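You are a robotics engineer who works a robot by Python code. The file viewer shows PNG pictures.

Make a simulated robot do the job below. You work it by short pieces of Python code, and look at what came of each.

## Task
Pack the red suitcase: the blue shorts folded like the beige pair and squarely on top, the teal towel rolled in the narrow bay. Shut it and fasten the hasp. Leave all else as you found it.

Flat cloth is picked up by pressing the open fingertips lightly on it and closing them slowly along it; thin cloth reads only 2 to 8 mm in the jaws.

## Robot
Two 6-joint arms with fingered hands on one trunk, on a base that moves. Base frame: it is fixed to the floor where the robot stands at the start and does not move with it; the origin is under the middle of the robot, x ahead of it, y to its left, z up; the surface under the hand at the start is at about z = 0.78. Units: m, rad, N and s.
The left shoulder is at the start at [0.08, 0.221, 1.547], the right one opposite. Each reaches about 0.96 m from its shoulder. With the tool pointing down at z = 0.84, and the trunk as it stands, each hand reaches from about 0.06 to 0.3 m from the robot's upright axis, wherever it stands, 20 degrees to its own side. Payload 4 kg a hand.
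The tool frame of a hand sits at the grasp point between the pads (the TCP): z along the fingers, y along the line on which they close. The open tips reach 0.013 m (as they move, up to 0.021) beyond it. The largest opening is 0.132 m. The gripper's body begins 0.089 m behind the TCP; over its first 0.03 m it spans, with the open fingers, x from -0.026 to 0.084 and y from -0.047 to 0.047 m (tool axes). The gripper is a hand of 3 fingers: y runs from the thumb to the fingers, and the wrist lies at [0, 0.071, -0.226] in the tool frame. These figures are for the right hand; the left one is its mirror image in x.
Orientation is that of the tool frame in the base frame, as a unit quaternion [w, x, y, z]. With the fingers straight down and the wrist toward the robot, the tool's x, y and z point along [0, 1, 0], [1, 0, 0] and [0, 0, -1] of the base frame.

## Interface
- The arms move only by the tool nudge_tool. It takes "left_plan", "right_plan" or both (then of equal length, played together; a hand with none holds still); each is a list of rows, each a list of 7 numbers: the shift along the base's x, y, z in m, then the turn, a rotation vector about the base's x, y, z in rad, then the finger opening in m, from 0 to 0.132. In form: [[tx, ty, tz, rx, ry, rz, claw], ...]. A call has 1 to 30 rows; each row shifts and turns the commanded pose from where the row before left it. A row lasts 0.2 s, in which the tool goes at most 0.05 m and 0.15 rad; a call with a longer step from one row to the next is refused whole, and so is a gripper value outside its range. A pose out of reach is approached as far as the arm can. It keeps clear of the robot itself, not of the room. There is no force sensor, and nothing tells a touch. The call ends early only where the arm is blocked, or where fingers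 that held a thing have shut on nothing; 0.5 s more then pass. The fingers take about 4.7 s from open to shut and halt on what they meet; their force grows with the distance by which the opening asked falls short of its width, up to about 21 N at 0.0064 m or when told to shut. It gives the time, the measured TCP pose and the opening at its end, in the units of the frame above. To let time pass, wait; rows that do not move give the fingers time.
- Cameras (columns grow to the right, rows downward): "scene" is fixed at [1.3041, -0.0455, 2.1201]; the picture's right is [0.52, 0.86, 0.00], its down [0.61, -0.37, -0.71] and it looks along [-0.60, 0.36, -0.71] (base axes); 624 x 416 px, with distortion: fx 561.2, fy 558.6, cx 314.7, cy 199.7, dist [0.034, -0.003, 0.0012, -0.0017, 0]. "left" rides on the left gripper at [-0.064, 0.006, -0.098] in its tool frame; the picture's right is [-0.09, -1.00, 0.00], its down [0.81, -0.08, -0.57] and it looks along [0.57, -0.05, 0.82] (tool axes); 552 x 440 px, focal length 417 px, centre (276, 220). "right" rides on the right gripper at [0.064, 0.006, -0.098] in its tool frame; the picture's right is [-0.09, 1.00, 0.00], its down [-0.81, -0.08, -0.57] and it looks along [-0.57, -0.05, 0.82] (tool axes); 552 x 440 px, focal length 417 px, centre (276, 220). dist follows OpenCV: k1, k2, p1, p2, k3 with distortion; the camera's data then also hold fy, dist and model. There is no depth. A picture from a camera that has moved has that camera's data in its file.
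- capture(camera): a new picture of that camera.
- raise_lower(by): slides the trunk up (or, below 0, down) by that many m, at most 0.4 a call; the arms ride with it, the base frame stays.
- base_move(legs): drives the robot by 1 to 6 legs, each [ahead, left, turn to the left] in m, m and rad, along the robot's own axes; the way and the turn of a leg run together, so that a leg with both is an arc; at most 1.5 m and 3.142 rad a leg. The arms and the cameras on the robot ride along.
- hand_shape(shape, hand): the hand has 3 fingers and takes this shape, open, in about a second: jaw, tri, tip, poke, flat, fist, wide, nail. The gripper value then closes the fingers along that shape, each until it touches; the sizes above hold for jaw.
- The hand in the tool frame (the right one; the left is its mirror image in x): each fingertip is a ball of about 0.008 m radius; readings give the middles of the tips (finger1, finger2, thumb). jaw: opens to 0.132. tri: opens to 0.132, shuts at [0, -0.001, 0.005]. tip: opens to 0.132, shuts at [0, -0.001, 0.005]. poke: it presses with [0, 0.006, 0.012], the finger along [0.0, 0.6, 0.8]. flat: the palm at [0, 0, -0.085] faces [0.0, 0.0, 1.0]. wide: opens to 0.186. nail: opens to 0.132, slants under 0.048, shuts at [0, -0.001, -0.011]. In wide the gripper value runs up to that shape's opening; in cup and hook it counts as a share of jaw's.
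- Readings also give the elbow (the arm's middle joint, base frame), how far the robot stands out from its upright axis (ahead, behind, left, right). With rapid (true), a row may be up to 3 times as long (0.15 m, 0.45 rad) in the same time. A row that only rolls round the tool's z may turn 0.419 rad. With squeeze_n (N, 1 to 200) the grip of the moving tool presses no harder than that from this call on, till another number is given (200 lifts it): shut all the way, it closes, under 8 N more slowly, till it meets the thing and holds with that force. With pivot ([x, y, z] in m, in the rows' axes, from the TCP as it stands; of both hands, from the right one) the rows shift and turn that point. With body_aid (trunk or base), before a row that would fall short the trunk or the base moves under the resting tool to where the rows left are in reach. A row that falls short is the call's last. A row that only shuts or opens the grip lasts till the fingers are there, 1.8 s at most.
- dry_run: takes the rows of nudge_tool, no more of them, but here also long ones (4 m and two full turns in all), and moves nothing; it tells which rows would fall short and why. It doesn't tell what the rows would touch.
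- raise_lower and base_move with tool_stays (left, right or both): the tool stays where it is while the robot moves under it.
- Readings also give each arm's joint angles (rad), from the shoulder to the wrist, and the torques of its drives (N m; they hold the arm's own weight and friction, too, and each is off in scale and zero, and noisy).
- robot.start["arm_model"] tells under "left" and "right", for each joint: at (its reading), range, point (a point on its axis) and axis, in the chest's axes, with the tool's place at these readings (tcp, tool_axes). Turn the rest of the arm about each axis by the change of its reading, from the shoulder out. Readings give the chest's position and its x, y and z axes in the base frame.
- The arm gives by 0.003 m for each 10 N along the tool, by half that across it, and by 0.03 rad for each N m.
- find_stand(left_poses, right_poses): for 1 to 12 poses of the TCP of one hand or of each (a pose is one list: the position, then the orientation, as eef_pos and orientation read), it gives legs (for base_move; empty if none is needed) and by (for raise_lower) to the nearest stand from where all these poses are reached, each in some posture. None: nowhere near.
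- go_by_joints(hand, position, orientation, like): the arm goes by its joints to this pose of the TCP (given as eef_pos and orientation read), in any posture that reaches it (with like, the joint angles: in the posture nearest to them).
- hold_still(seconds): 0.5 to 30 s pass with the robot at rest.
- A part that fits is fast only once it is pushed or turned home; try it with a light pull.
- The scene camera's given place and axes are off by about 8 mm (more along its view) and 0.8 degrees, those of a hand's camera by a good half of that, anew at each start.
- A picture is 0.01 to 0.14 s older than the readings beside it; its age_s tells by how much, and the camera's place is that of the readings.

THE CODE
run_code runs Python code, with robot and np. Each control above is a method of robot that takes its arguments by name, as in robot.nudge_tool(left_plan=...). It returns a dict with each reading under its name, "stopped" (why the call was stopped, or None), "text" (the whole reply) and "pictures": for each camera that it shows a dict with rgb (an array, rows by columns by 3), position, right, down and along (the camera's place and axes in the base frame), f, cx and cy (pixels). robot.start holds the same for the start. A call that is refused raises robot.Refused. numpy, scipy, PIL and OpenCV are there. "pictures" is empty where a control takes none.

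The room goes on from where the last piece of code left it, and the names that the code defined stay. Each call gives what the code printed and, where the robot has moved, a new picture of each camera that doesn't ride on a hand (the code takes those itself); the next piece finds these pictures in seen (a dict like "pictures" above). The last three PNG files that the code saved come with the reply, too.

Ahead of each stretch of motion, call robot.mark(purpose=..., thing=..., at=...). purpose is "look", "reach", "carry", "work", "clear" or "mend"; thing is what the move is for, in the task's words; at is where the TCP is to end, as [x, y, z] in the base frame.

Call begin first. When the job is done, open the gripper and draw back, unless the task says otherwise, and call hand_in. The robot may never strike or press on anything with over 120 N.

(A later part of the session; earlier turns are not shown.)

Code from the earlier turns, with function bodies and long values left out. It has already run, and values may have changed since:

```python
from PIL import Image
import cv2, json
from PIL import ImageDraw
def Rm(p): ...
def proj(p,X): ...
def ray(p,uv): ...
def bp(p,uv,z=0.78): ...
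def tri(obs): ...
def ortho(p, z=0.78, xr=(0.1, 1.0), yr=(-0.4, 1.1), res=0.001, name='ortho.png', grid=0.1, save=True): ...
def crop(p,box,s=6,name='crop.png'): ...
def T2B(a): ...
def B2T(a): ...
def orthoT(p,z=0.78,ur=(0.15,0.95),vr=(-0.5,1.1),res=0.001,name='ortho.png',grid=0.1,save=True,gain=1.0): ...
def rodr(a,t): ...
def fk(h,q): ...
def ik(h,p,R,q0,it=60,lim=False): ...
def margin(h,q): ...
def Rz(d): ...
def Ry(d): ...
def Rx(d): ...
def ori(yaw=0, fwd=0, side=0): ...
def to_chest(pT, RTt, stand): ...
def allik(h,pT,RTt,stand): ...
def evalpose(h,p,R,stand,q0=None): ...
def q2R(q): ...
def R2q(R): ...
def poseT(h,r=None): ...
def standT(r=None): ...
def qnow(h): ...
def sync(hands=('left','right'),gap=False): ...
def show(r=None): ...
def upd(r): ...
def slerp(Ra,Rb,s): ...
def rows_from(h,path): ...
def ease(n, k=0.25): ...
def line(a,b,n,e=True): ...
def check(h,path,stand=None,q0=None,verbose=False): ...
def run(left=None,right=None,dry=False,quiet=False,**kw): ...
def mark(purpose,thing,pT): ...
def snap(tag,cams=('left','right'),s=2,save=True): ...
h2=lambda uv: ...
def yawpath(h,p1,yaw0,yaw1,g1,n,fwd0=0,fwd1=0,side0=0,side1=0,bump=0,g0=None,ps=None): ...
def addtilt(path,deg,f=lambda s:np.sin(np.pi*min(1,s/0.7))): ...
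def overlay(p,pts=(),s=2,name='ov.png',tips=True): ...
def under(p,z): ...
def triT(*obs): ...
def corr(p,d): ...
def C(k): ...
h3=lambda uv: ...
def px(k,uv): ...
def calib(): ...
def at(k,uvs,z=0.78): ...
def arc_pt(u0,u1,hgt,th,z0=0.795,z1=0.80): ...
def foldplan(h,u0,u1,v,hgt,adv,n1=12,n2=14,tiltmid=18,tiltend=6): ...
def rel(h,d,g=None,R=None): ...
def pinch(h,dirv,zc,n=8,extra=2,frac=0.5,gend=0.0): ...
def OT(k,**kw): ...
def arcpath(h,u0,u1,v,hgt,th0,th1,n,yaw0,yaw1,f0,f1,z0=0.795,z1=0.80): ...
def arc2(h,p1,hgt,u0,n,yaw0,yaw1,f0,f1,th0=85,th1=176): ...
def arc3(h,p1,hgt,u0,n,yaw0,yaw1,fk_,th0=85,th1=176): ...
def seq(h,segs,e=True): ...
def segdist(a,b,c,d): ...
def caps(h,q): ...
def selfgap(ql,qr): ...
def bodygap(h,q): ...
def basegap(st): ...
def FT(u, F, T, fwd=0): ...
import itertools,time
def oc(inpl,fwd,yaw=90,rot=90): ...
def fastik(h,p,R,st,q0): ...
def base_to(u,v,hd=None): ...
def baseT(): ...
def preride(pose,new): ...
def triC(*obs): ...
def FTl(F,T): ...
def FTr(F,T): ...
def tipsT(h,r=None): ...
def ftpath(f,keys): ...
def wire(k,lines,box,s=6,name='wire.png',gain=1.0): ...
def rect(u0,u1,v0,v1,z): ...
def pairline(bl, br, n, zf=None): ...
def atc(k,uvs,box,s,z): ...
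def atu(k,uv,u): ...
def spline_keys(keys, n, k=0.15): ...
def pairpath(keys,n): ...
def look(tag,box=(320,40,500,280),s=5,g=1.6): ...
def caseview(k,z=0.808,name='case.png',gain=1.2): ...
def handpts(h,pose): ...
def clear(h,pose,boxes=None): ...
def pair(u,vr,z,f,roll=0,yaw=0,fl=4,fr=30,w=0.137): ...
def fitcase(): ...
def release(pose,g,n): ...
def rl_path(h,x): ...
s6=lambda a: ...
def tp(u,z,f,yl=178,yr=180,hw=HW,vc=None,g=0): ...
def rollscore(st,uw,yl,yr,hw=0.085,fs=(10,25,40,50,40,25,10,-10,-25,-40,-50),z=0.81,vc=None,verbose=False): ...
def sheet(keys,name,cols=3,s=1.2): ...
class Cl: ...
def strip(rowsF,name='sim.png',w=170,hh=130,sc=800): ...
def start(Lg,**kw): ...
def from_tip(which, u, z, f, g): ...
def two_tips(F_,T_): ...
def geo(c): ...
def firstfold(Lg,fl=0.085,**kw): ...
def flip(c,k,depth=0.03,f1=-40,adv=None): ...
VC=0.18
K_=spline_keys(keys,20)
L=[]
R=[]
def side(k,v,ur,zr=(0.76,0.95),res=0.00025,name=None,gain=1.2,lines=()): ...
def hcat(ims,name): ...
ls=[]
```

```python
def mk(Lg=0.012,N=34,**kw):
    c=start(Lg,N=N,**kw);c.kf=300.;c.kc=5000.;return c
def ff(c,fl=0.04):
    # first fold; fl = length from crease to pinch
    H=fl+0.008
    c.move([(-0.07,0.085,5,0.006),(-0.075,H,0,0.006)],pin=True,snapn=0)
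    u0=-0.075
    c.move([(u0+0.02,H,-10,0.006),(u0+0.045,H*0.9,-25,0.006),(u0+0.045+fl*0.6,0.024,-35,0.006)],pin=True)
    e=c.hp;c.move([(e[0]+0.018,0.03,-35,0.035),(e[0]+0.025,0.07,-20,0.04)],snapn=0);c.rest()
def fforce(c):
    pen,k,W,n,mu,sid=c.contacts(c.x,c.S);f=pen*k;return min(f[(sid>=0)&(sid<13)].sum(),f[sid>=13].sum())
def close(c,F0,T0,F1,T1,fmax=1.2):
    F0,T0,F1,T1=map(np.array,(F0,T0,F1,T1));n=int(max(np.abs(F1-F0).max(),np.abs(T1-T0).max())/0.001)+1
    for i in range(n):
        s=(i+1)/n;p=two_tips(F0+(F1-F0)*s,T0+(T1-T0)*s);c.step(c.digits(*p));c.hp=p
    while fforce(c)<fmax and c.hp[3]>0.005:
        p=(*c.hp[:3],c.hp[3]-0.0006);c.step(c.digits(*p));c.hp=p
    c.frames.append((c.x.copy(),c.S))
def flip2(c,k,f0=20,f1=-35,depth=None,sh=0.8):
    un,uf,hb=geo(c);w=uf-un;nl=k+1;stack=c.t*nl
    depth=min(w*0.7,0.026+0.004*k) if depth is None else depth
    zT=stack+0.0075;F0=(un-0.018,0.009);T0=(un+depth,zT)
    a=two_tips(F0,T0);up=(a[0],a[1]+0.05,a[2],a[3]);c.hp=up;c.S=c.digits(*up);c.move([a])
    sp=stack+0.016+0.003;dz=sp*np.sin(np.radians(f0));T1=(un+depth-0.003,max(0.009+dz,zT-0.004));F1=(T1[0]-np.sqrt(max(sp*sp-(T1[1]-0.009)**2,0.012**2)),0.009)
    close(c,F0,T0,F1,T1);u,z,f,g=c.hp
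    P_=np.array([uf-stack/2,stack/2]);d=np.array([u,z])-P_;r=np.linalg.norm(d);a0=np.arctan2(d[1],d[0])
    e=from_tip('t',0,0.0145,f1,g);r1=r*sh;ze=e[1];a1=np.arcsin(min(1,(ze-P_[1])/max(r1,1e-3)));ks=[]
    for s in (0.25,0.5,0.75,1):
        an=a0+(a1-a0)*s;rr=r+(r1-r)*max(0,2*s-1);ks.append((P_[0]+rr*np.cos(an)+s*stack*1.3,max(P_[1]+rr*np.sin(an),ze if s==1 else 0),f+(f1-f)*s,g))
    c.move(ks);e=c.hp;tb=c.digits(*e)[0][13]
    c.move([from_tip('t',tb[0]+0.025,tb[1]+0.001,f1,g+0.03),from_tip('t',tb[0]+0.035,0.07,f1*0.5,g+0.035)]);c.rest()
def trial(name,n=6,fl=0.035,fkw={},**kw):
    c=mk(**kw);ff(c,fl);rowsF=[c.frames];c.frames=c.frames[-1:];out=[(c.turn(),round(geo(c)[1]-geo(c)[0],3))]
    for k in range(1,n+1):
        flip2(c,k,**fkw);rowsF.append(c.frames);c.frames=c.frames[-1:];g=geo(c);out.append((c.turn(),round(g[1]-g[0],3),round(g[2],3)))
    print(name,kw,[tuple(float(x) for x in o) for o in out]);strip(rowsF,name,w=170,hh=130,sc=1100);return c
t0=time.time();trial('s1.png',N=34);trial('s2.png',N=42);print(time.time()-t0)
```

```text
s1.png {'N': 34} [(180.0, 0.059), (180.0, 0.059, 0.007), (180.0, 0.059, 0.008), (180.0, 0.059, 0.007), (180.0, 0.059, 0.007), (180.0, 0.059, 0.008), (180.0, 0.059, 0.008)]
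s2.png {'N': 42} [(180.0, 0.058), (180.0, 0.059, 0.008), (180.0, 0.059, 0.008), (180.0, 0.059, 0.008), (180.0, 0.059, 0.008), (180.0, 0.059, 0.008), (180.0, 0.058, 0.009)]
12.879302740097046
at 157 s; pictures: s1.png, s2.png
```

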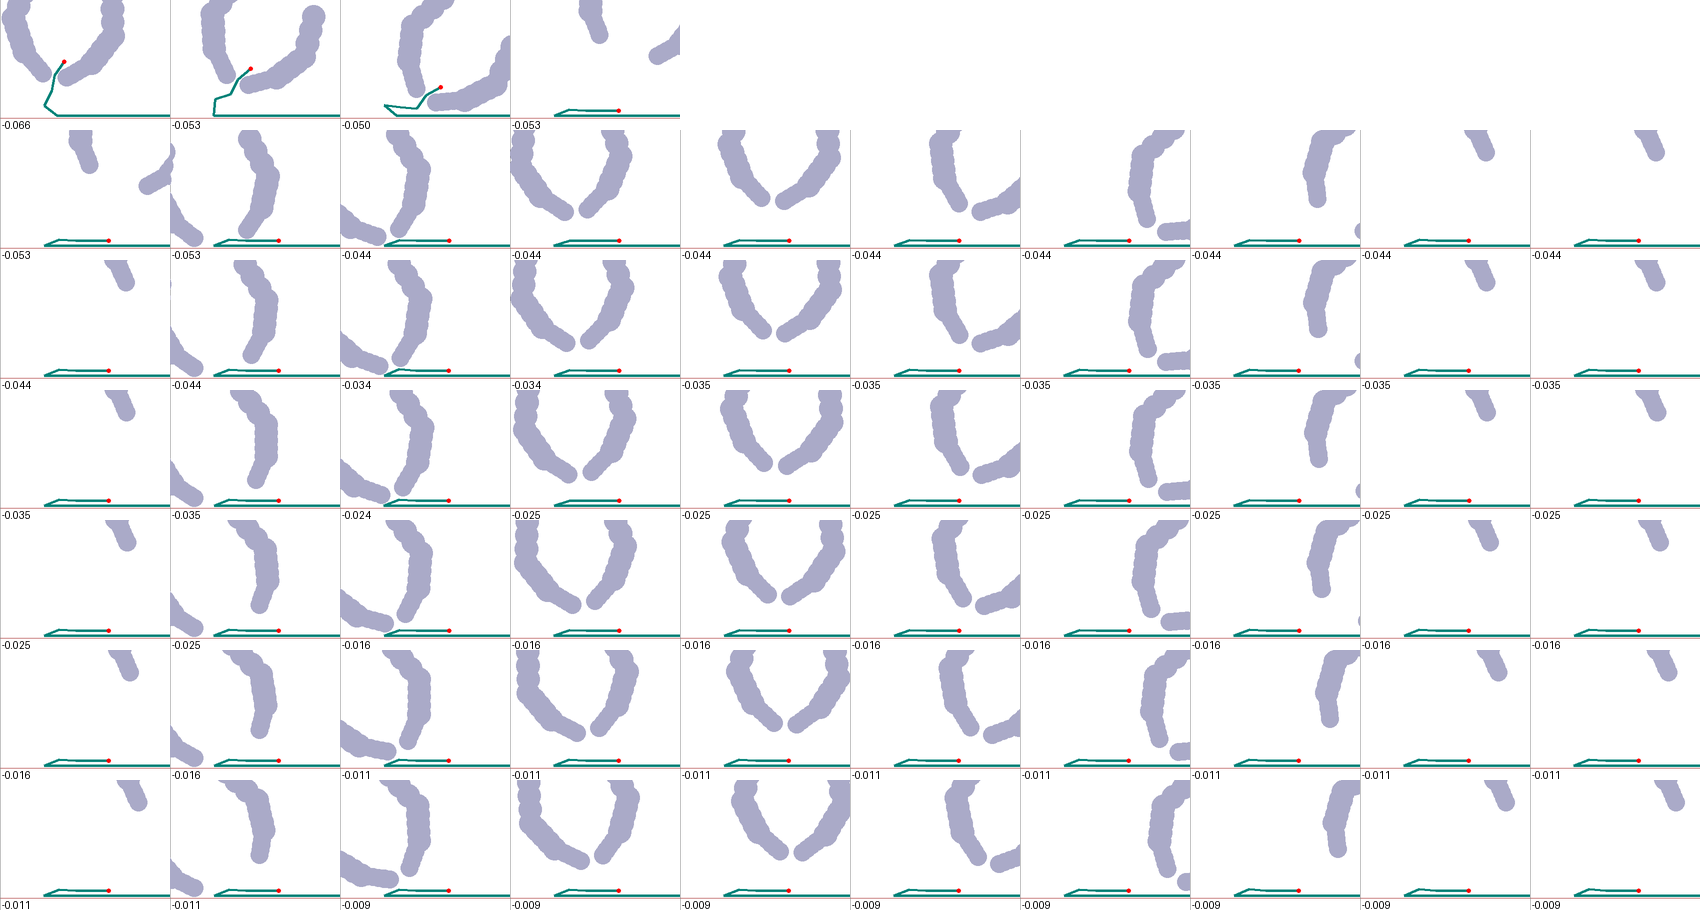

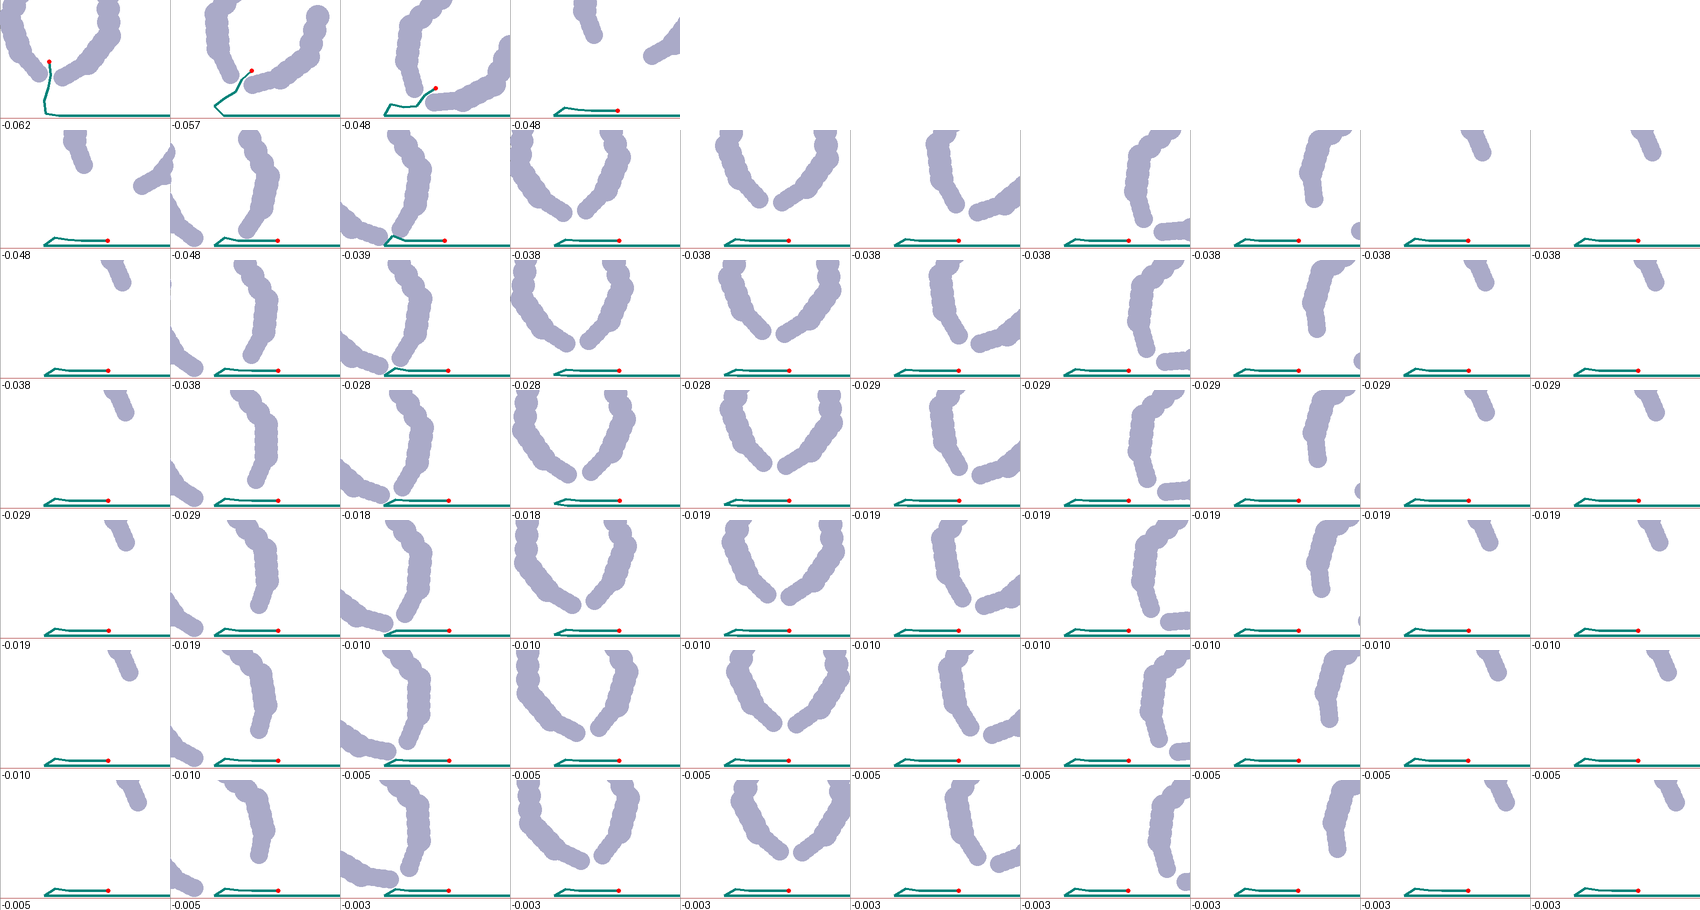

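```python
def tips_of(c):
    S=c.digits(*c.hp)[0];return S[0].copy(),S[13].copy()
def mt(c,F1,T1,stop=None,snapn=1):
    F0,T0=tips_of(c);F1,T1=np.array(F1),np.array(T1);n=int(max(np.abs(F1-F0).max(),np.abs(T1-T0).max())/0.0012)+1
    for i in range(n):
        s=(i+1)/n;p=two_tips(F0+(F1-F0)*s,T0+(T1-T0)*s);c.step(c.digits(*p));c.hp=p
        if stop and fforce(c)>stop: break
    if snapn: c.frames.append((c.x.copy(),c.S))
def topz(c,u):
    x=c.x;z=0
    for a,b in zip(x[:-1],x[1:]):
        if min(a[0],b[0])<=u<=max(a[0],b[0]) and abs(a[0]-b[0])>1e-6: z=max(z,a[1]+(b[1]-a[1])*(u-a[0])/(b[0]-a[0]))
    return z+c.t/2
def flip3(c,k,depth=None,f1=-35,sh=0.85,lift=0.012):
    un,uf,hb=geo(c);w=uf-un;nl=k+1;stack=c.t*nl
    depth=min(w*0.75,0.032+0.003*k) if depth is None else depth
    zT=stack+0.0072;F0=(un-0.02,0.009);T0=np.array((un+depth,zT))
    a=two_tips(F0,T0);up=(a[0],a[1]+0.05,a[2],a[3]);c.hp=up;c.S=c.digits(*up);c.move([a])
    sp=2*k*c.t*0.5+stack*0.5+0.016
    mt(c,(un-0.004,0.009),T0,snapn=0)
    T1=T0+[0,0.001];F1=T1+[-(sp+0.005),lift-0.008];mt(c,F1,T1)
    mt(c,T1+np.array([-1,0.0])*0.020+[0,lift-0.008],T1+[0,0.002],stop=1.2)
    u,z,f,g=c.hp
    P_=np.array([uf-stack/2,stack/2]);d=np.array([u,z])-P_;r=np.linalg.norm(d);a0=np.arctan2(d[1],d[0])
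    e=from_tip('t',0,0.0145,f1,g);r1=r*sh;ze=e[1];a1=np.arcsin(min(1,(ze-P_[1])/max(r1,1e-3)));ks=[]
    for s in (0.25,0.5,0.75,1):
        an=a0+(a1-a0)*s;rr=r+(r1-r)*max(0,2*s-1);ks.append((P_[0]+rr*np.cos(an)+s*stack*1.3,max(P_[1]+rr*np.sin(an),ze if s==1 else 0),f+(f1-f)*s,g))
    c.move(ks);e=c.hp;tb=c.digits(*e)[0][13]
    c.move([from_tip('t',tb[0]+0.025,tb[1]+0.001,f1,g+0.03),from_tip('t',tb[0]+0.035,0.07,f1*0.5,g+0.035)],snapn=0);c.rest()
def trial(name,fn,n=6,fl=0.035,fkw={},**kw):
    c=mk(**kw);ff(c,fl);rowsF=[c.frames];c.frames=c.frames[-1:];out=[(c.turn(),round(geo(c)[1]-geo(c)[0],3))]
    for k in range(1,n+1):
        try: fn(c,k,**fkw)
        except Exception as e: print('err',e);break
        rowsF.append(c.frames);c.frames=c.frames[-1:];g=geo(c);out.append((c.turn(),round(g[1]-g[0],3),round(g[2],3)))
    print(name,kw,[tuple(float(x) for x in o) for o in out]);strip(rowsF,name,w=170,hh=130,sc=1100);return c
t0=time.time();trial('s1.png',flip3,N=34,Lg=0.016);trial('s2.png',flip3,N=50,Lg=0.014);print(time.time()-t0)
```

```text
s1.png {'N': 34, 'Lg': 0.016} [(180.0, 0.058), (180.0, 0.05, 0.023), (360.0, 0.074, 0.018), (360.0, 0.075, 0.018), (360.0, 0.075, 0.018), (360.0, 0.075, 0.018), (360.0, 0.075, 0.018)]
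s2.png {'N': 50, 'Lg': 0.014} [(180.0, 0.048), (180.0, 0.075, 0.014), (180.0, 0.075, 0.014), (180.0, 0.075, 0.014), (180.0, 0.075, 0.014), (180.0, 0.075, 0.014), (180.0, 0.075, 0.014)]
13.490503549575806
at 157 s; pictures: s1.png, s2.png
```

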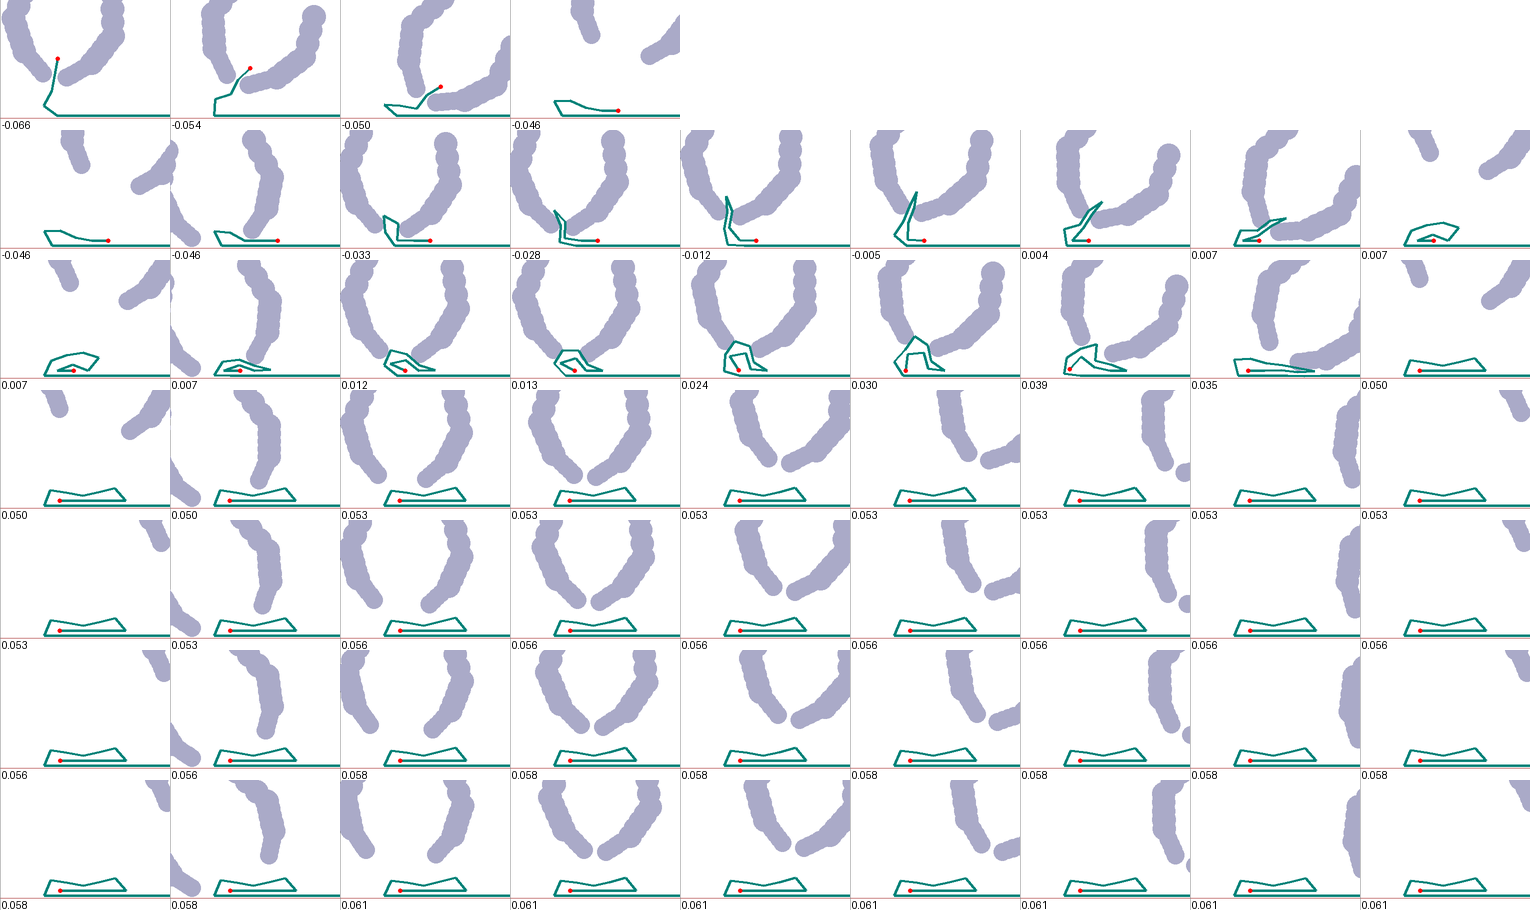

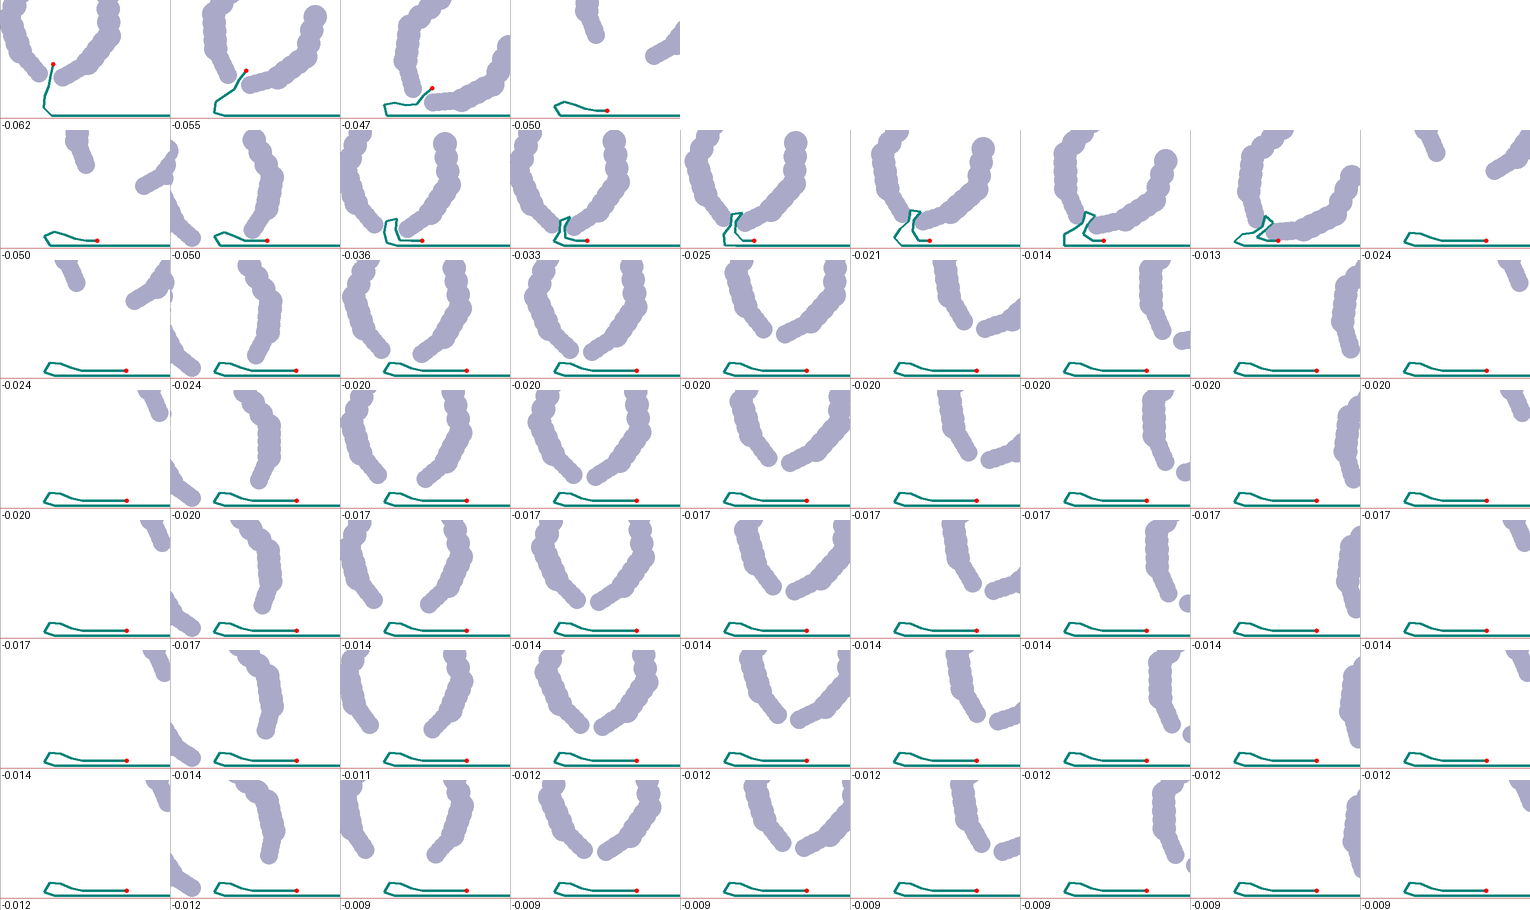

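```python
def layers(c,u):
    x=c.x;return int(sum(min(a[0],b[0])<=u<max(a[0],b[0]) for a,b in zip(x[:-1],x[1:])))
def turnover(c,f1,adv,rise,zend=0.0155,rel=0.022):
    u,z,f,g=c.hp;tb=tips_of(c)[1];e=from_tip('t',tb[0]+adv,zend,f1,g);ks=[]
    for s in (0.33,0.66,1): ks.append((u+(e[0]-u)*s,z+(e[1]-z)*s+rise*np.sin(np.pi*s),f+(f1-f)*s,g))
    c.move(ks);tb=tips_of(c)[1]
    c.move([from_tip('t',tb[0]+rel,tb[1]+0.001,f1,g+0.025),from_tip('t',tb[0]+rel+0.008,0.07,f1*0.5,g+0.035)],snapn=0);c.rest(12)
def scoop(c,k,al=0.8,lift=0.004,f1=-40,adv=1.0,rise=0.35):
    un,uf,hb=geo(c);w=uf-un;uT=un+max(al*w,0.036);stack=c.t*layers(c,uT-0.004)
    T0=np.array((uT,stack+0.0068));F0=(un-0.02,0.009)
    a=two_tips(F0,T0);up=(a[0],a[1]+0.05,a[2],a[3]);c.hp=up;c.S=c.digits(*up);c.move([a])
    mt(c,(un+0.003,0.009),T0,snapn=0)
    mt(c,T0+[-0.019,max(lift,0.009-T0[1])],T0+[0,0.001],stop=1.2)
    turnover(c,f1,adv*w,rise*w)
def whole(c,k,f1=-45,adv=0.7,rise=0.2,zt=0.7,zf=0.004):
    un,uf,hb=geo(c);w=uf-un
    T0=np.array((uf+0.008,max(0.016,zt*hb)));F0=(un-0.016,0.009)
    a=two_tips(F0,T0);up=(a[0],a[1]+0.05,a[2],a[3]);c.hp=up;c.S=c.digits(*up);c.move([a])
    mt(c,(un+0.002,0.009),T0+[-0.004,0],snapn=0)
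    mt(c,T0+[-0.03,0.009+zf-T0[1]],T0+[-0.01,0.0],stop=1.0)
    turnover(c,f1,adv*w,rise*w)
def stroke(c,k,inn=0.3,fw=1.9,top=0.9):
    un,uf,hb=geo(c);w=uf-un;g=0.11;f=-10
    pts=[(un-0.014,0.009),(un+inn*w*0.5,0.010),(un+inn*w+0.2*w,0.008+0.6*w*top),(un+1.0*w,0.008+0.75*w*top),(un+(fw-0.3)*w,hb+0.008),(un+fw*w,hb+0.004),(un+fw*w,0.08)]
    ks=[from_tip('f',*p,f if i>1 else 10,g) for i,p in enumerate(pts)]
    S0=c.digits;c.digits=lambda *a:(lambda S:(np.vstack([S[0][:13],S[0][13:]+[0,0.2]]),S[1]))(Cl.digits(*a))
    c.hp=ks[0];c.S=c.digits(*ks[0]);c.move(ks[1:]);c.rest(12);del c.digits
def trial(name,fns,fl=0.035,quiet=False,**kw):
    c=mk(**kw);ff(c,fl);rowsF=[];c.frames=c.frames[-1:];out=[(c.turn(),round(geo(c)[1]-geo(c)[0],3))]
    for k,(fn,fkw) in enumerate(fns):
        try: fn(c,k+1,**fkw)
        except Exception as e: print('err',e);break
        rowsF.append(c.frames);c.frames=c.frames[-1:];g=geo(c);out.append((c.turn(),round(g[1]-g[0],3),round(g[2],3)))
        if c.x[-1,0]-g[1]<0.02: break
    print(name,kw,' '.join('%d/%d'%(o[0],o[1]*1000) for o in out),'h',out[-1][-1])
    if name.endswith('png'): strip(rowsF,name,w=170,hh=120,sc=1100)
    return c
t0=time.time()
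trial('s1.png',[(scoop,{})]*7,N=34,Lg=0.016);trial('s2.png',[(scoop,{})]+[(whole,{})]*7,N=34,Lg=0.016);trial('s3.png',[(scoop,{})]+[(stroke,{})]*6,N=34,Lg=0.016);print(time.time()-t0)
```

```text
s1.png {'N': 34, 'Lg': 0.016} 180/58 360/71 360/71 360/70 360/71 546/84 548/83 540/94 h 0.024
s2.png {'N': 34, 'Lg': 0.016} 180/58 360/71 360/70 360/71 360/53 360/52 360/52 360/52 360/52 h 0.022
s3.png {'N': 34, 'Lg': 0.016} 180/58 360/71 360/71 360/71 360/69 360/70 360/70 360/70 h 0.018
28.94647479057312
at 157 s; pictures: s1.png, s2.png, s3.png
```

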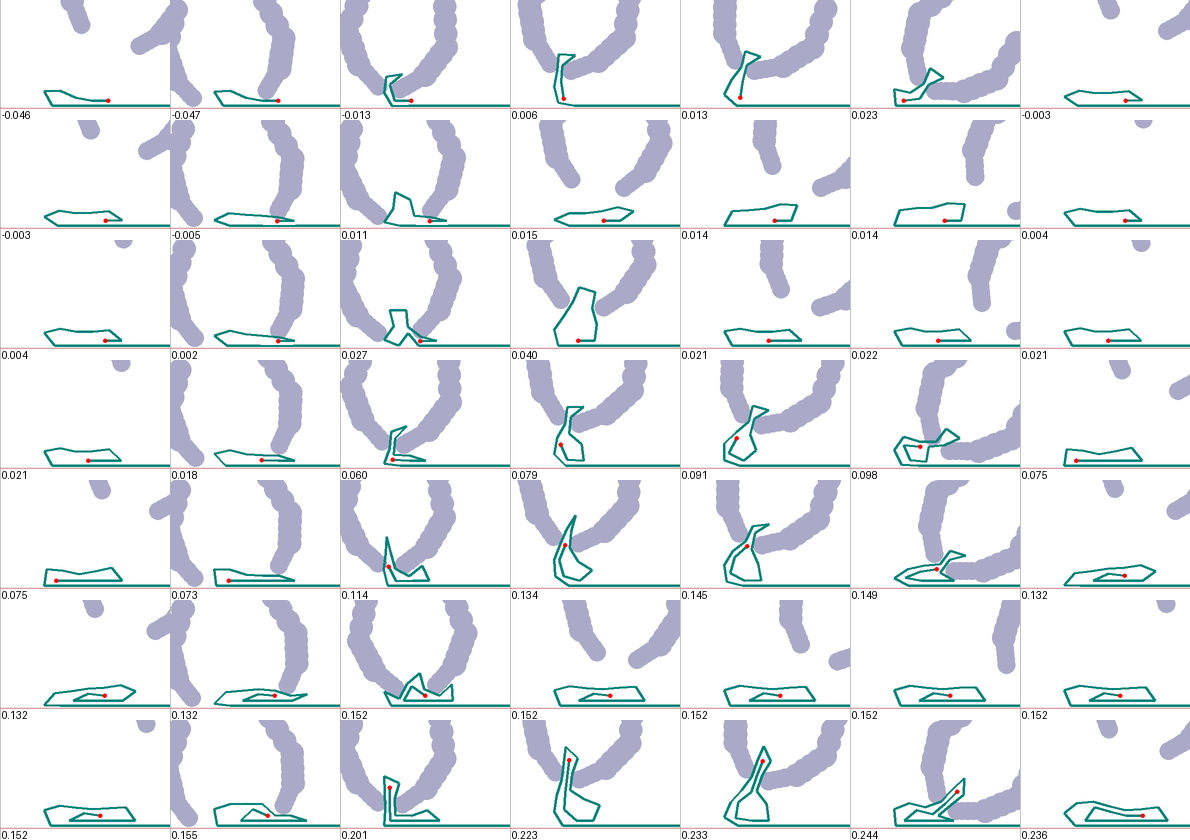

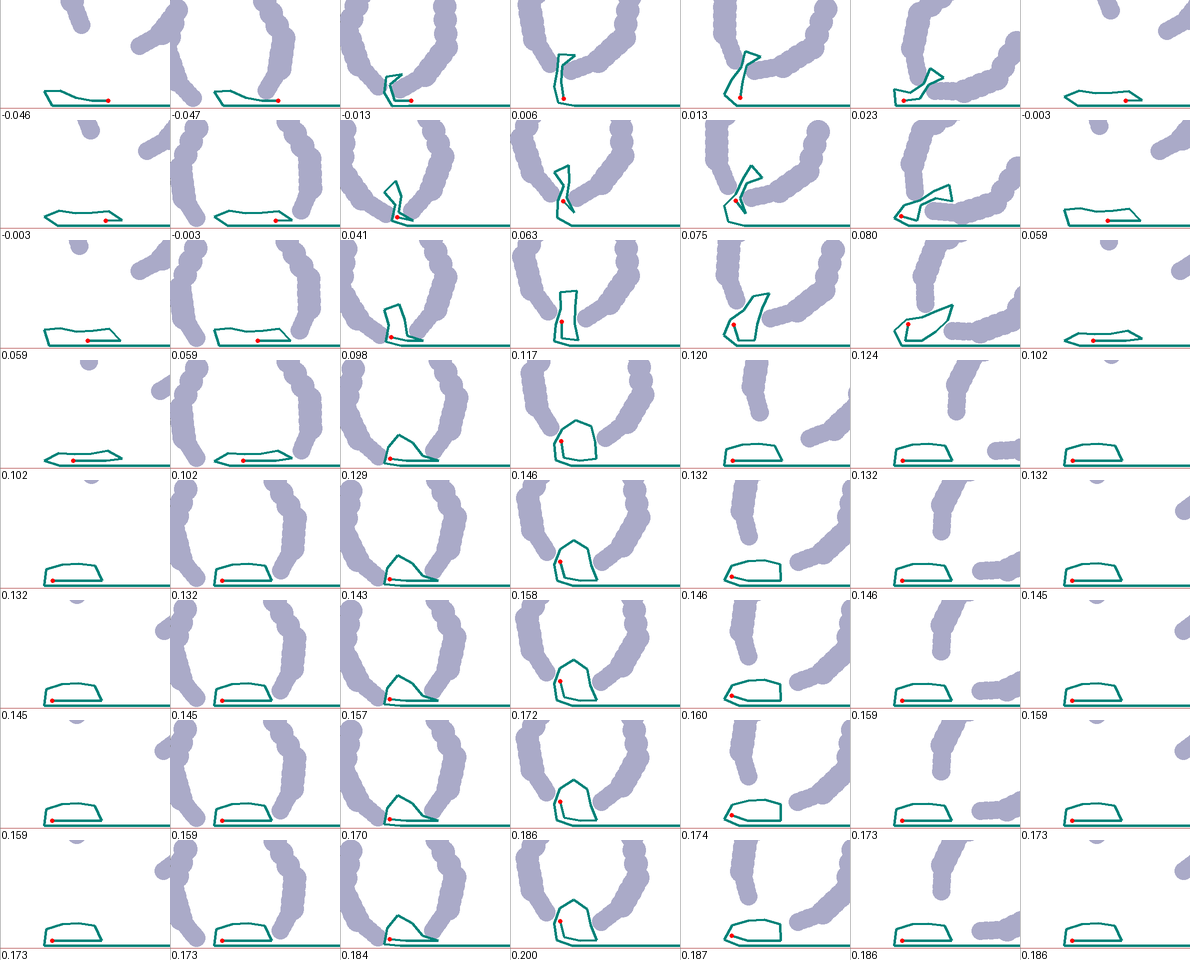

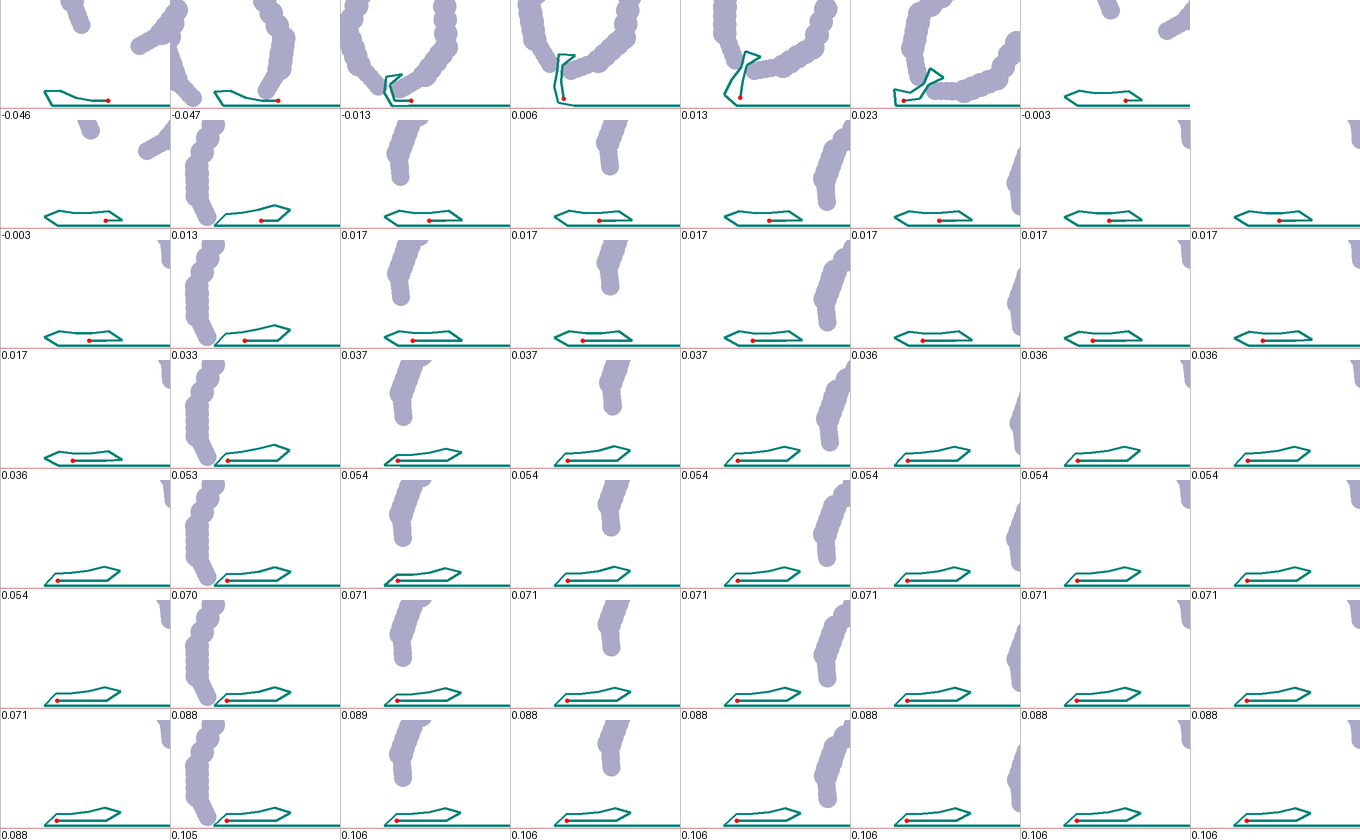

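```python
import os;print(os.cpu_count())
def mk(Lg=0.012,N=34,**kw):
    c=start(Lg,N=N,**kw);c.kf=500.;c.kc=6000.;return c
def wind(c):
    x=c.x;un,uf,hb=geo(c);i=np.nonzero(x[:,1]>c.t*1.2)[0].max();m=x[:i+1].mean(0);m=np.array([(un+uf)/2,(hb+c.t)/2]);j=i
    while j<c.N-1 and x[j,0]<m[0]: j+=1
    a=np.unwrap(np.arctan2((x[:j+1,1]-m[1])/hb,(x[:j+1,0]-m[0])/(uf-un)));return np.degrees(a[-1]-a[0])
def scoop(c,k,d=0.036,dk=0.002,lift=0.002,f1=-40,adv=0.03,advw=0.0,rise=0.012,rel=0.028,under=0.004):
    un,uf,hb=geo(c);w=uf-un;uT=un+d+dk*k;stack=c.t*layers(c,uT-0.004)
    T0=np.array((uT,stack+0.0068));F0=(un-0.02,0.009)
    a=two_tips(F0,T0);up=(a[0],a[1]+0.05,a[2],a[3]);c.hp=up;c.S=c.digits(*up);c.move([a])
    mt(c,(un+under,0.009),T0,snapn=0)
    dz=max(min(lift,0.012-(T0[1]-0.016)*0.6),-0.012);F1=T0+[-0.02,dz];mt(c,F1,T0+[0,0.001],stop=3.5)
    turnover(c,f1,adv+advw*w,rise,rel=rel)
def trial(name,fns,fl=0.03,quiet=False,**kw):
    c=mk(**kw);ff(c,fl);rowsF=[];c.frames=c.frames[-1:];out=[(wind(c),geo(c)[1]-geo(c)[0],geo(c)[2])]
    for k,(fn,fkw) in enumerate(fns):
        try: fn(c,k+1,**fkw)
        except Exception as e: print('err',e);break
        rowsF.append(c.frames);c.frames=c.frames[-1:];g=geo(c);out.append((wind(c),g[1]-g[0],g[2]))
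        if c.x[-1,0]-g[1]<0.02: break
    if not quiet: print(name,kw,' '.join('%d/%d'%(o[0],o[1]*1000) for o in out),'h %.3f'%out[-1][-1])
    if name.endswith('png'): strip(rowsF,name,w=170,hh=120,sc=1100)
    return c
t0=time.time()
trial('s1.png',[(scoop,{})]*7,N=34,Lg=0.015,mu_c=0.7,mu_t=0.6);trial('s2.png',[(scoop,{})]*7,N=46,Lg=0.013,mu_c=0.7,mu_t=0.6);print(time.time()-t0)
```

```text
2
s1.png {'N': 34, 'Lg': 0.015, 'mu_c': 0.7, 'mu_t': 0.6} 284/56 -69/72 -57/78 265/88 -58/89 -51/94 -74/104 -56/105 h 0.017
s2.png {'N': 46, 'Lg': 0.013, 'mu_c': 0.7, 'mu_t': 0.6} -51/46 -65/53 368/45 402/46 428/53 416/61 418/65 413/73 h 0.017
25.827077388763428
at 157 s; pictures: s1.png, s2.png
```

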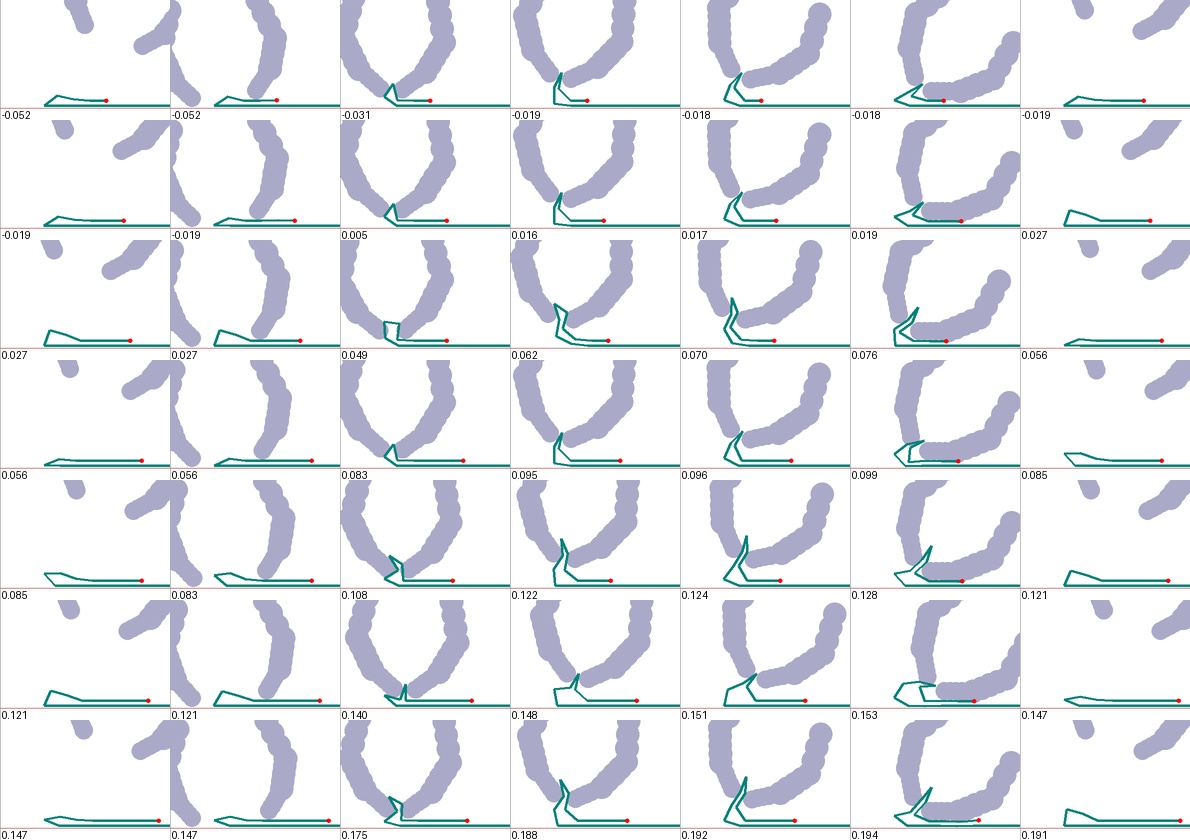

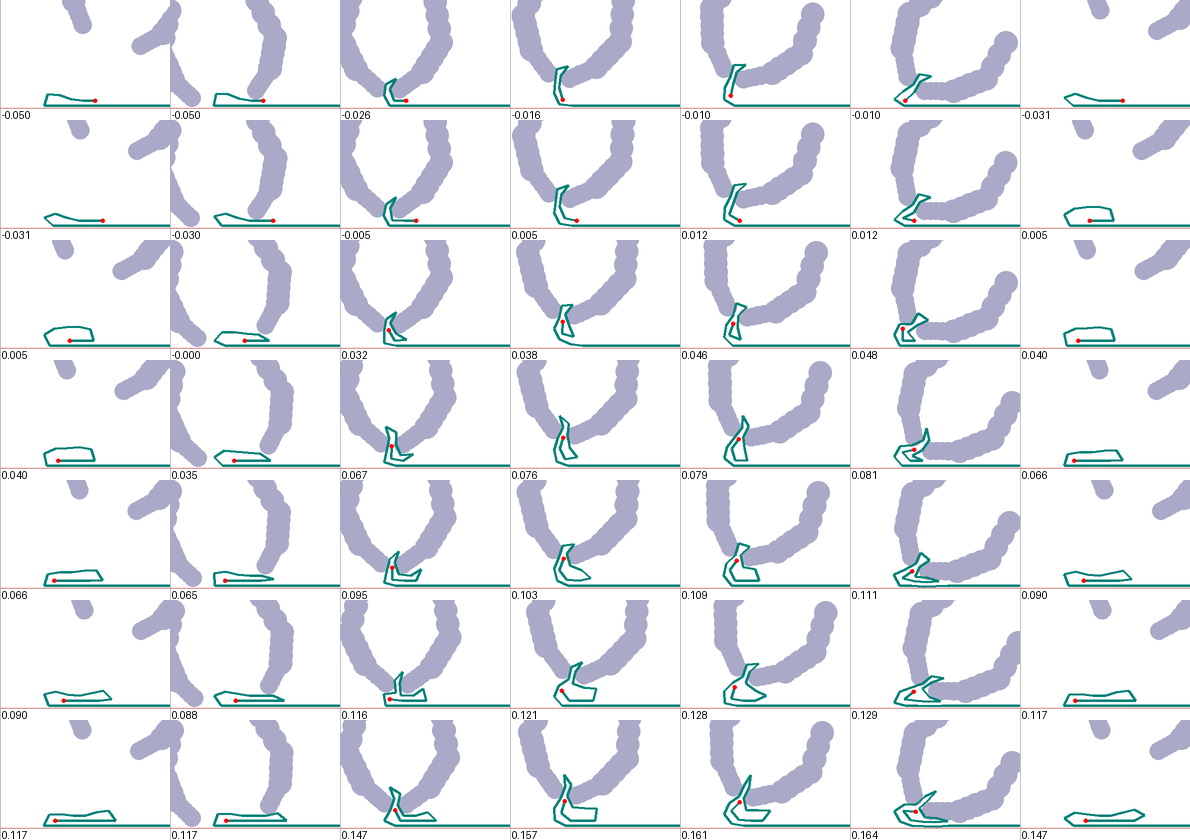

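```python
def scoop(c,k,al=0.85,drag=0.0,lift=0.002,f1=-40,adv=0.06,rise=0.015,rel=0.03,under=0.004):
    un,uf,hb=geo(c);w=uf-un;uT=un+al*w;stack=c.t*max(layers(c,min(uT,uf-0.006)),layers(c,uT-0.012))
    T0=np.array((uT,stack+0.0068));F0=(un-0.022,0.009)
    a=two_tips(F0,T0);up=(a[0],a[1]+0.04,a[2],a[3]);c.hp=up;c.S=c.digits(*up);c.move([a],vmax=0.003)
    mt(c,(un+under-drag*0.4,0.009),T0+[-drag*0.6,0],snapn=0);T0=T0+[-drag,0]
    dz=max(min(lift,0.010-(T0[1]-0.016)*0.8),-0.014);F1=T0+[-0.02,dz];mt(c,F1,T0+[0,0.001],stop=3.5)
    turnover(c,f1,adv,rise,rel=rel)
def lay(c):
    un,uf,hb=geo(c);i=np.nonzero(c.x[:,1]>c.t*1.2)[0].max();Lw=(c.N-1)*c.l-(c.x[-1,0]-uf);return Lw/(uf-un)
def rep(c): g=geo(c);return '%d n%.2f w%d h%d'%(c.turn(),lay(c),(g[1]-g[0])*1000,g[2]*1000)
t0=time.time();CS=[]
for kw in (dict(N=34,Lg=0.015),dict(N=42,Lg=0.013)):
    c=mk(mu_c=0.6,mu_t=0.6,**kw);ff(c,0.028);CS.append(c);print(rep(c))
for drag in (0,0.015):
    for adv in (0.045,0.06,0.075):
        for rise in (0.005,0.018):
            o=[]
            for c0 in CS: c=c0.copy();scoop(c,1,al=0.92,drag=drag,adv=adv,rise=rise);o.append(rep(c))
            print(drag,adv,rise,o)
print(time.time()-t0)
```

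```text
180 n2.06 w56 h11
180 n2.06 w56 h10
0 0.045 0.005 ['180 n2.12 w80 h15', '180 n2.06 w59 h11']
0 0.045 0.018 ['180 n2.12 w53 h13', '360 n2.68 w50 h15']
0 0.06 0.005 ['180 n2.10 w88 h14', '180 n2.13 w64 h13']
0 0.06 0.018 ['360 n2.89 w47 h18', '360 n2.60 w56 h15']
0 0.075 0.005 ['180 n2.10 w95 h15', '180 n2.11 w71 h13']
0 0.075 0.018 ['360 n2.69 w54 h17', '360 n2.49 w65 h14']
0.015 0.045 0.005 ['180 n2.03 w58 h9', '360 n2.51 w55 h16']
0.015 0.045 0.018 ['360 n2.59 w53 h20', '360 n2.48 w55 h15']
0.015 0.06 0.005 ['180 n2.23 w60 h16', '180 n2.10 w71 h13']
0.015 0.06 0.018 ['360 n2.67 w55 h16', '360 n2.26 w67 h12']
0.015 0.075 0.005 ['180 n2.02 w73 h8', '360 n2.33 w72 h16']
0.015 0.075 0.018 ['360 n2.90 w55 h19', '360 n2.38 w69 h17']
43.58074188232422
at 157 s; pictures: none, as the robot has not moved
```

```python
def seqtrial(c0,name,al=0.8,drag=0.0,advw=1.15,risew=0.4,f1=-40,n=7,**kw):
    c=c0.copy();c.frames=[(c.x.copy(),None)];rowsF=[];o=[]
    for k in range(n):
        un,uf,hb=geo(c);w=uf-un
        scoop(c,k+1,al=0.92 if k==0 else al,drag=drag,adv=advw*w if k else w,rise=risew*w,f1=f1,**kw);o.append(rep(c));rowsF.append(c.frames);c.frames=c.frames[-1:]
        if c.x[-1,0]-geo(c)[1]<0.02: break
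    print(name,' | '.join(o))
    if name.endswith('png'): strip(rowsF,name,w=170,hh=125,sc=1050)
    return c
t0=time.time()
seqtrial(CS[0],'s1.png');seqtrial(CS[1],'s2.png');print(time.time()-t0)
```

```text
s1.png 360 n2.89 w47 h18 | 542 n4.10 w41 h26 | 720 n5.27 w38 h29 | 720 n3.96 w62 h25 | 720 n4.13 w76 h26 | 880 n4.57 w84 h25 | 1042 n5.30 w85 h35
s2.png 360 n2.58 w56 h15 | 360 n3.01 w66 h17 | 549 n3.52 w70 h18 | 720 n4.24 w76 h27 | 902 n4.69 w85 h25 | 900 n5.31 w81 h25 | 900 n5.20 w87 h24
29.206454038619995
at 157 s; pictures: s1.png, s2.png
```

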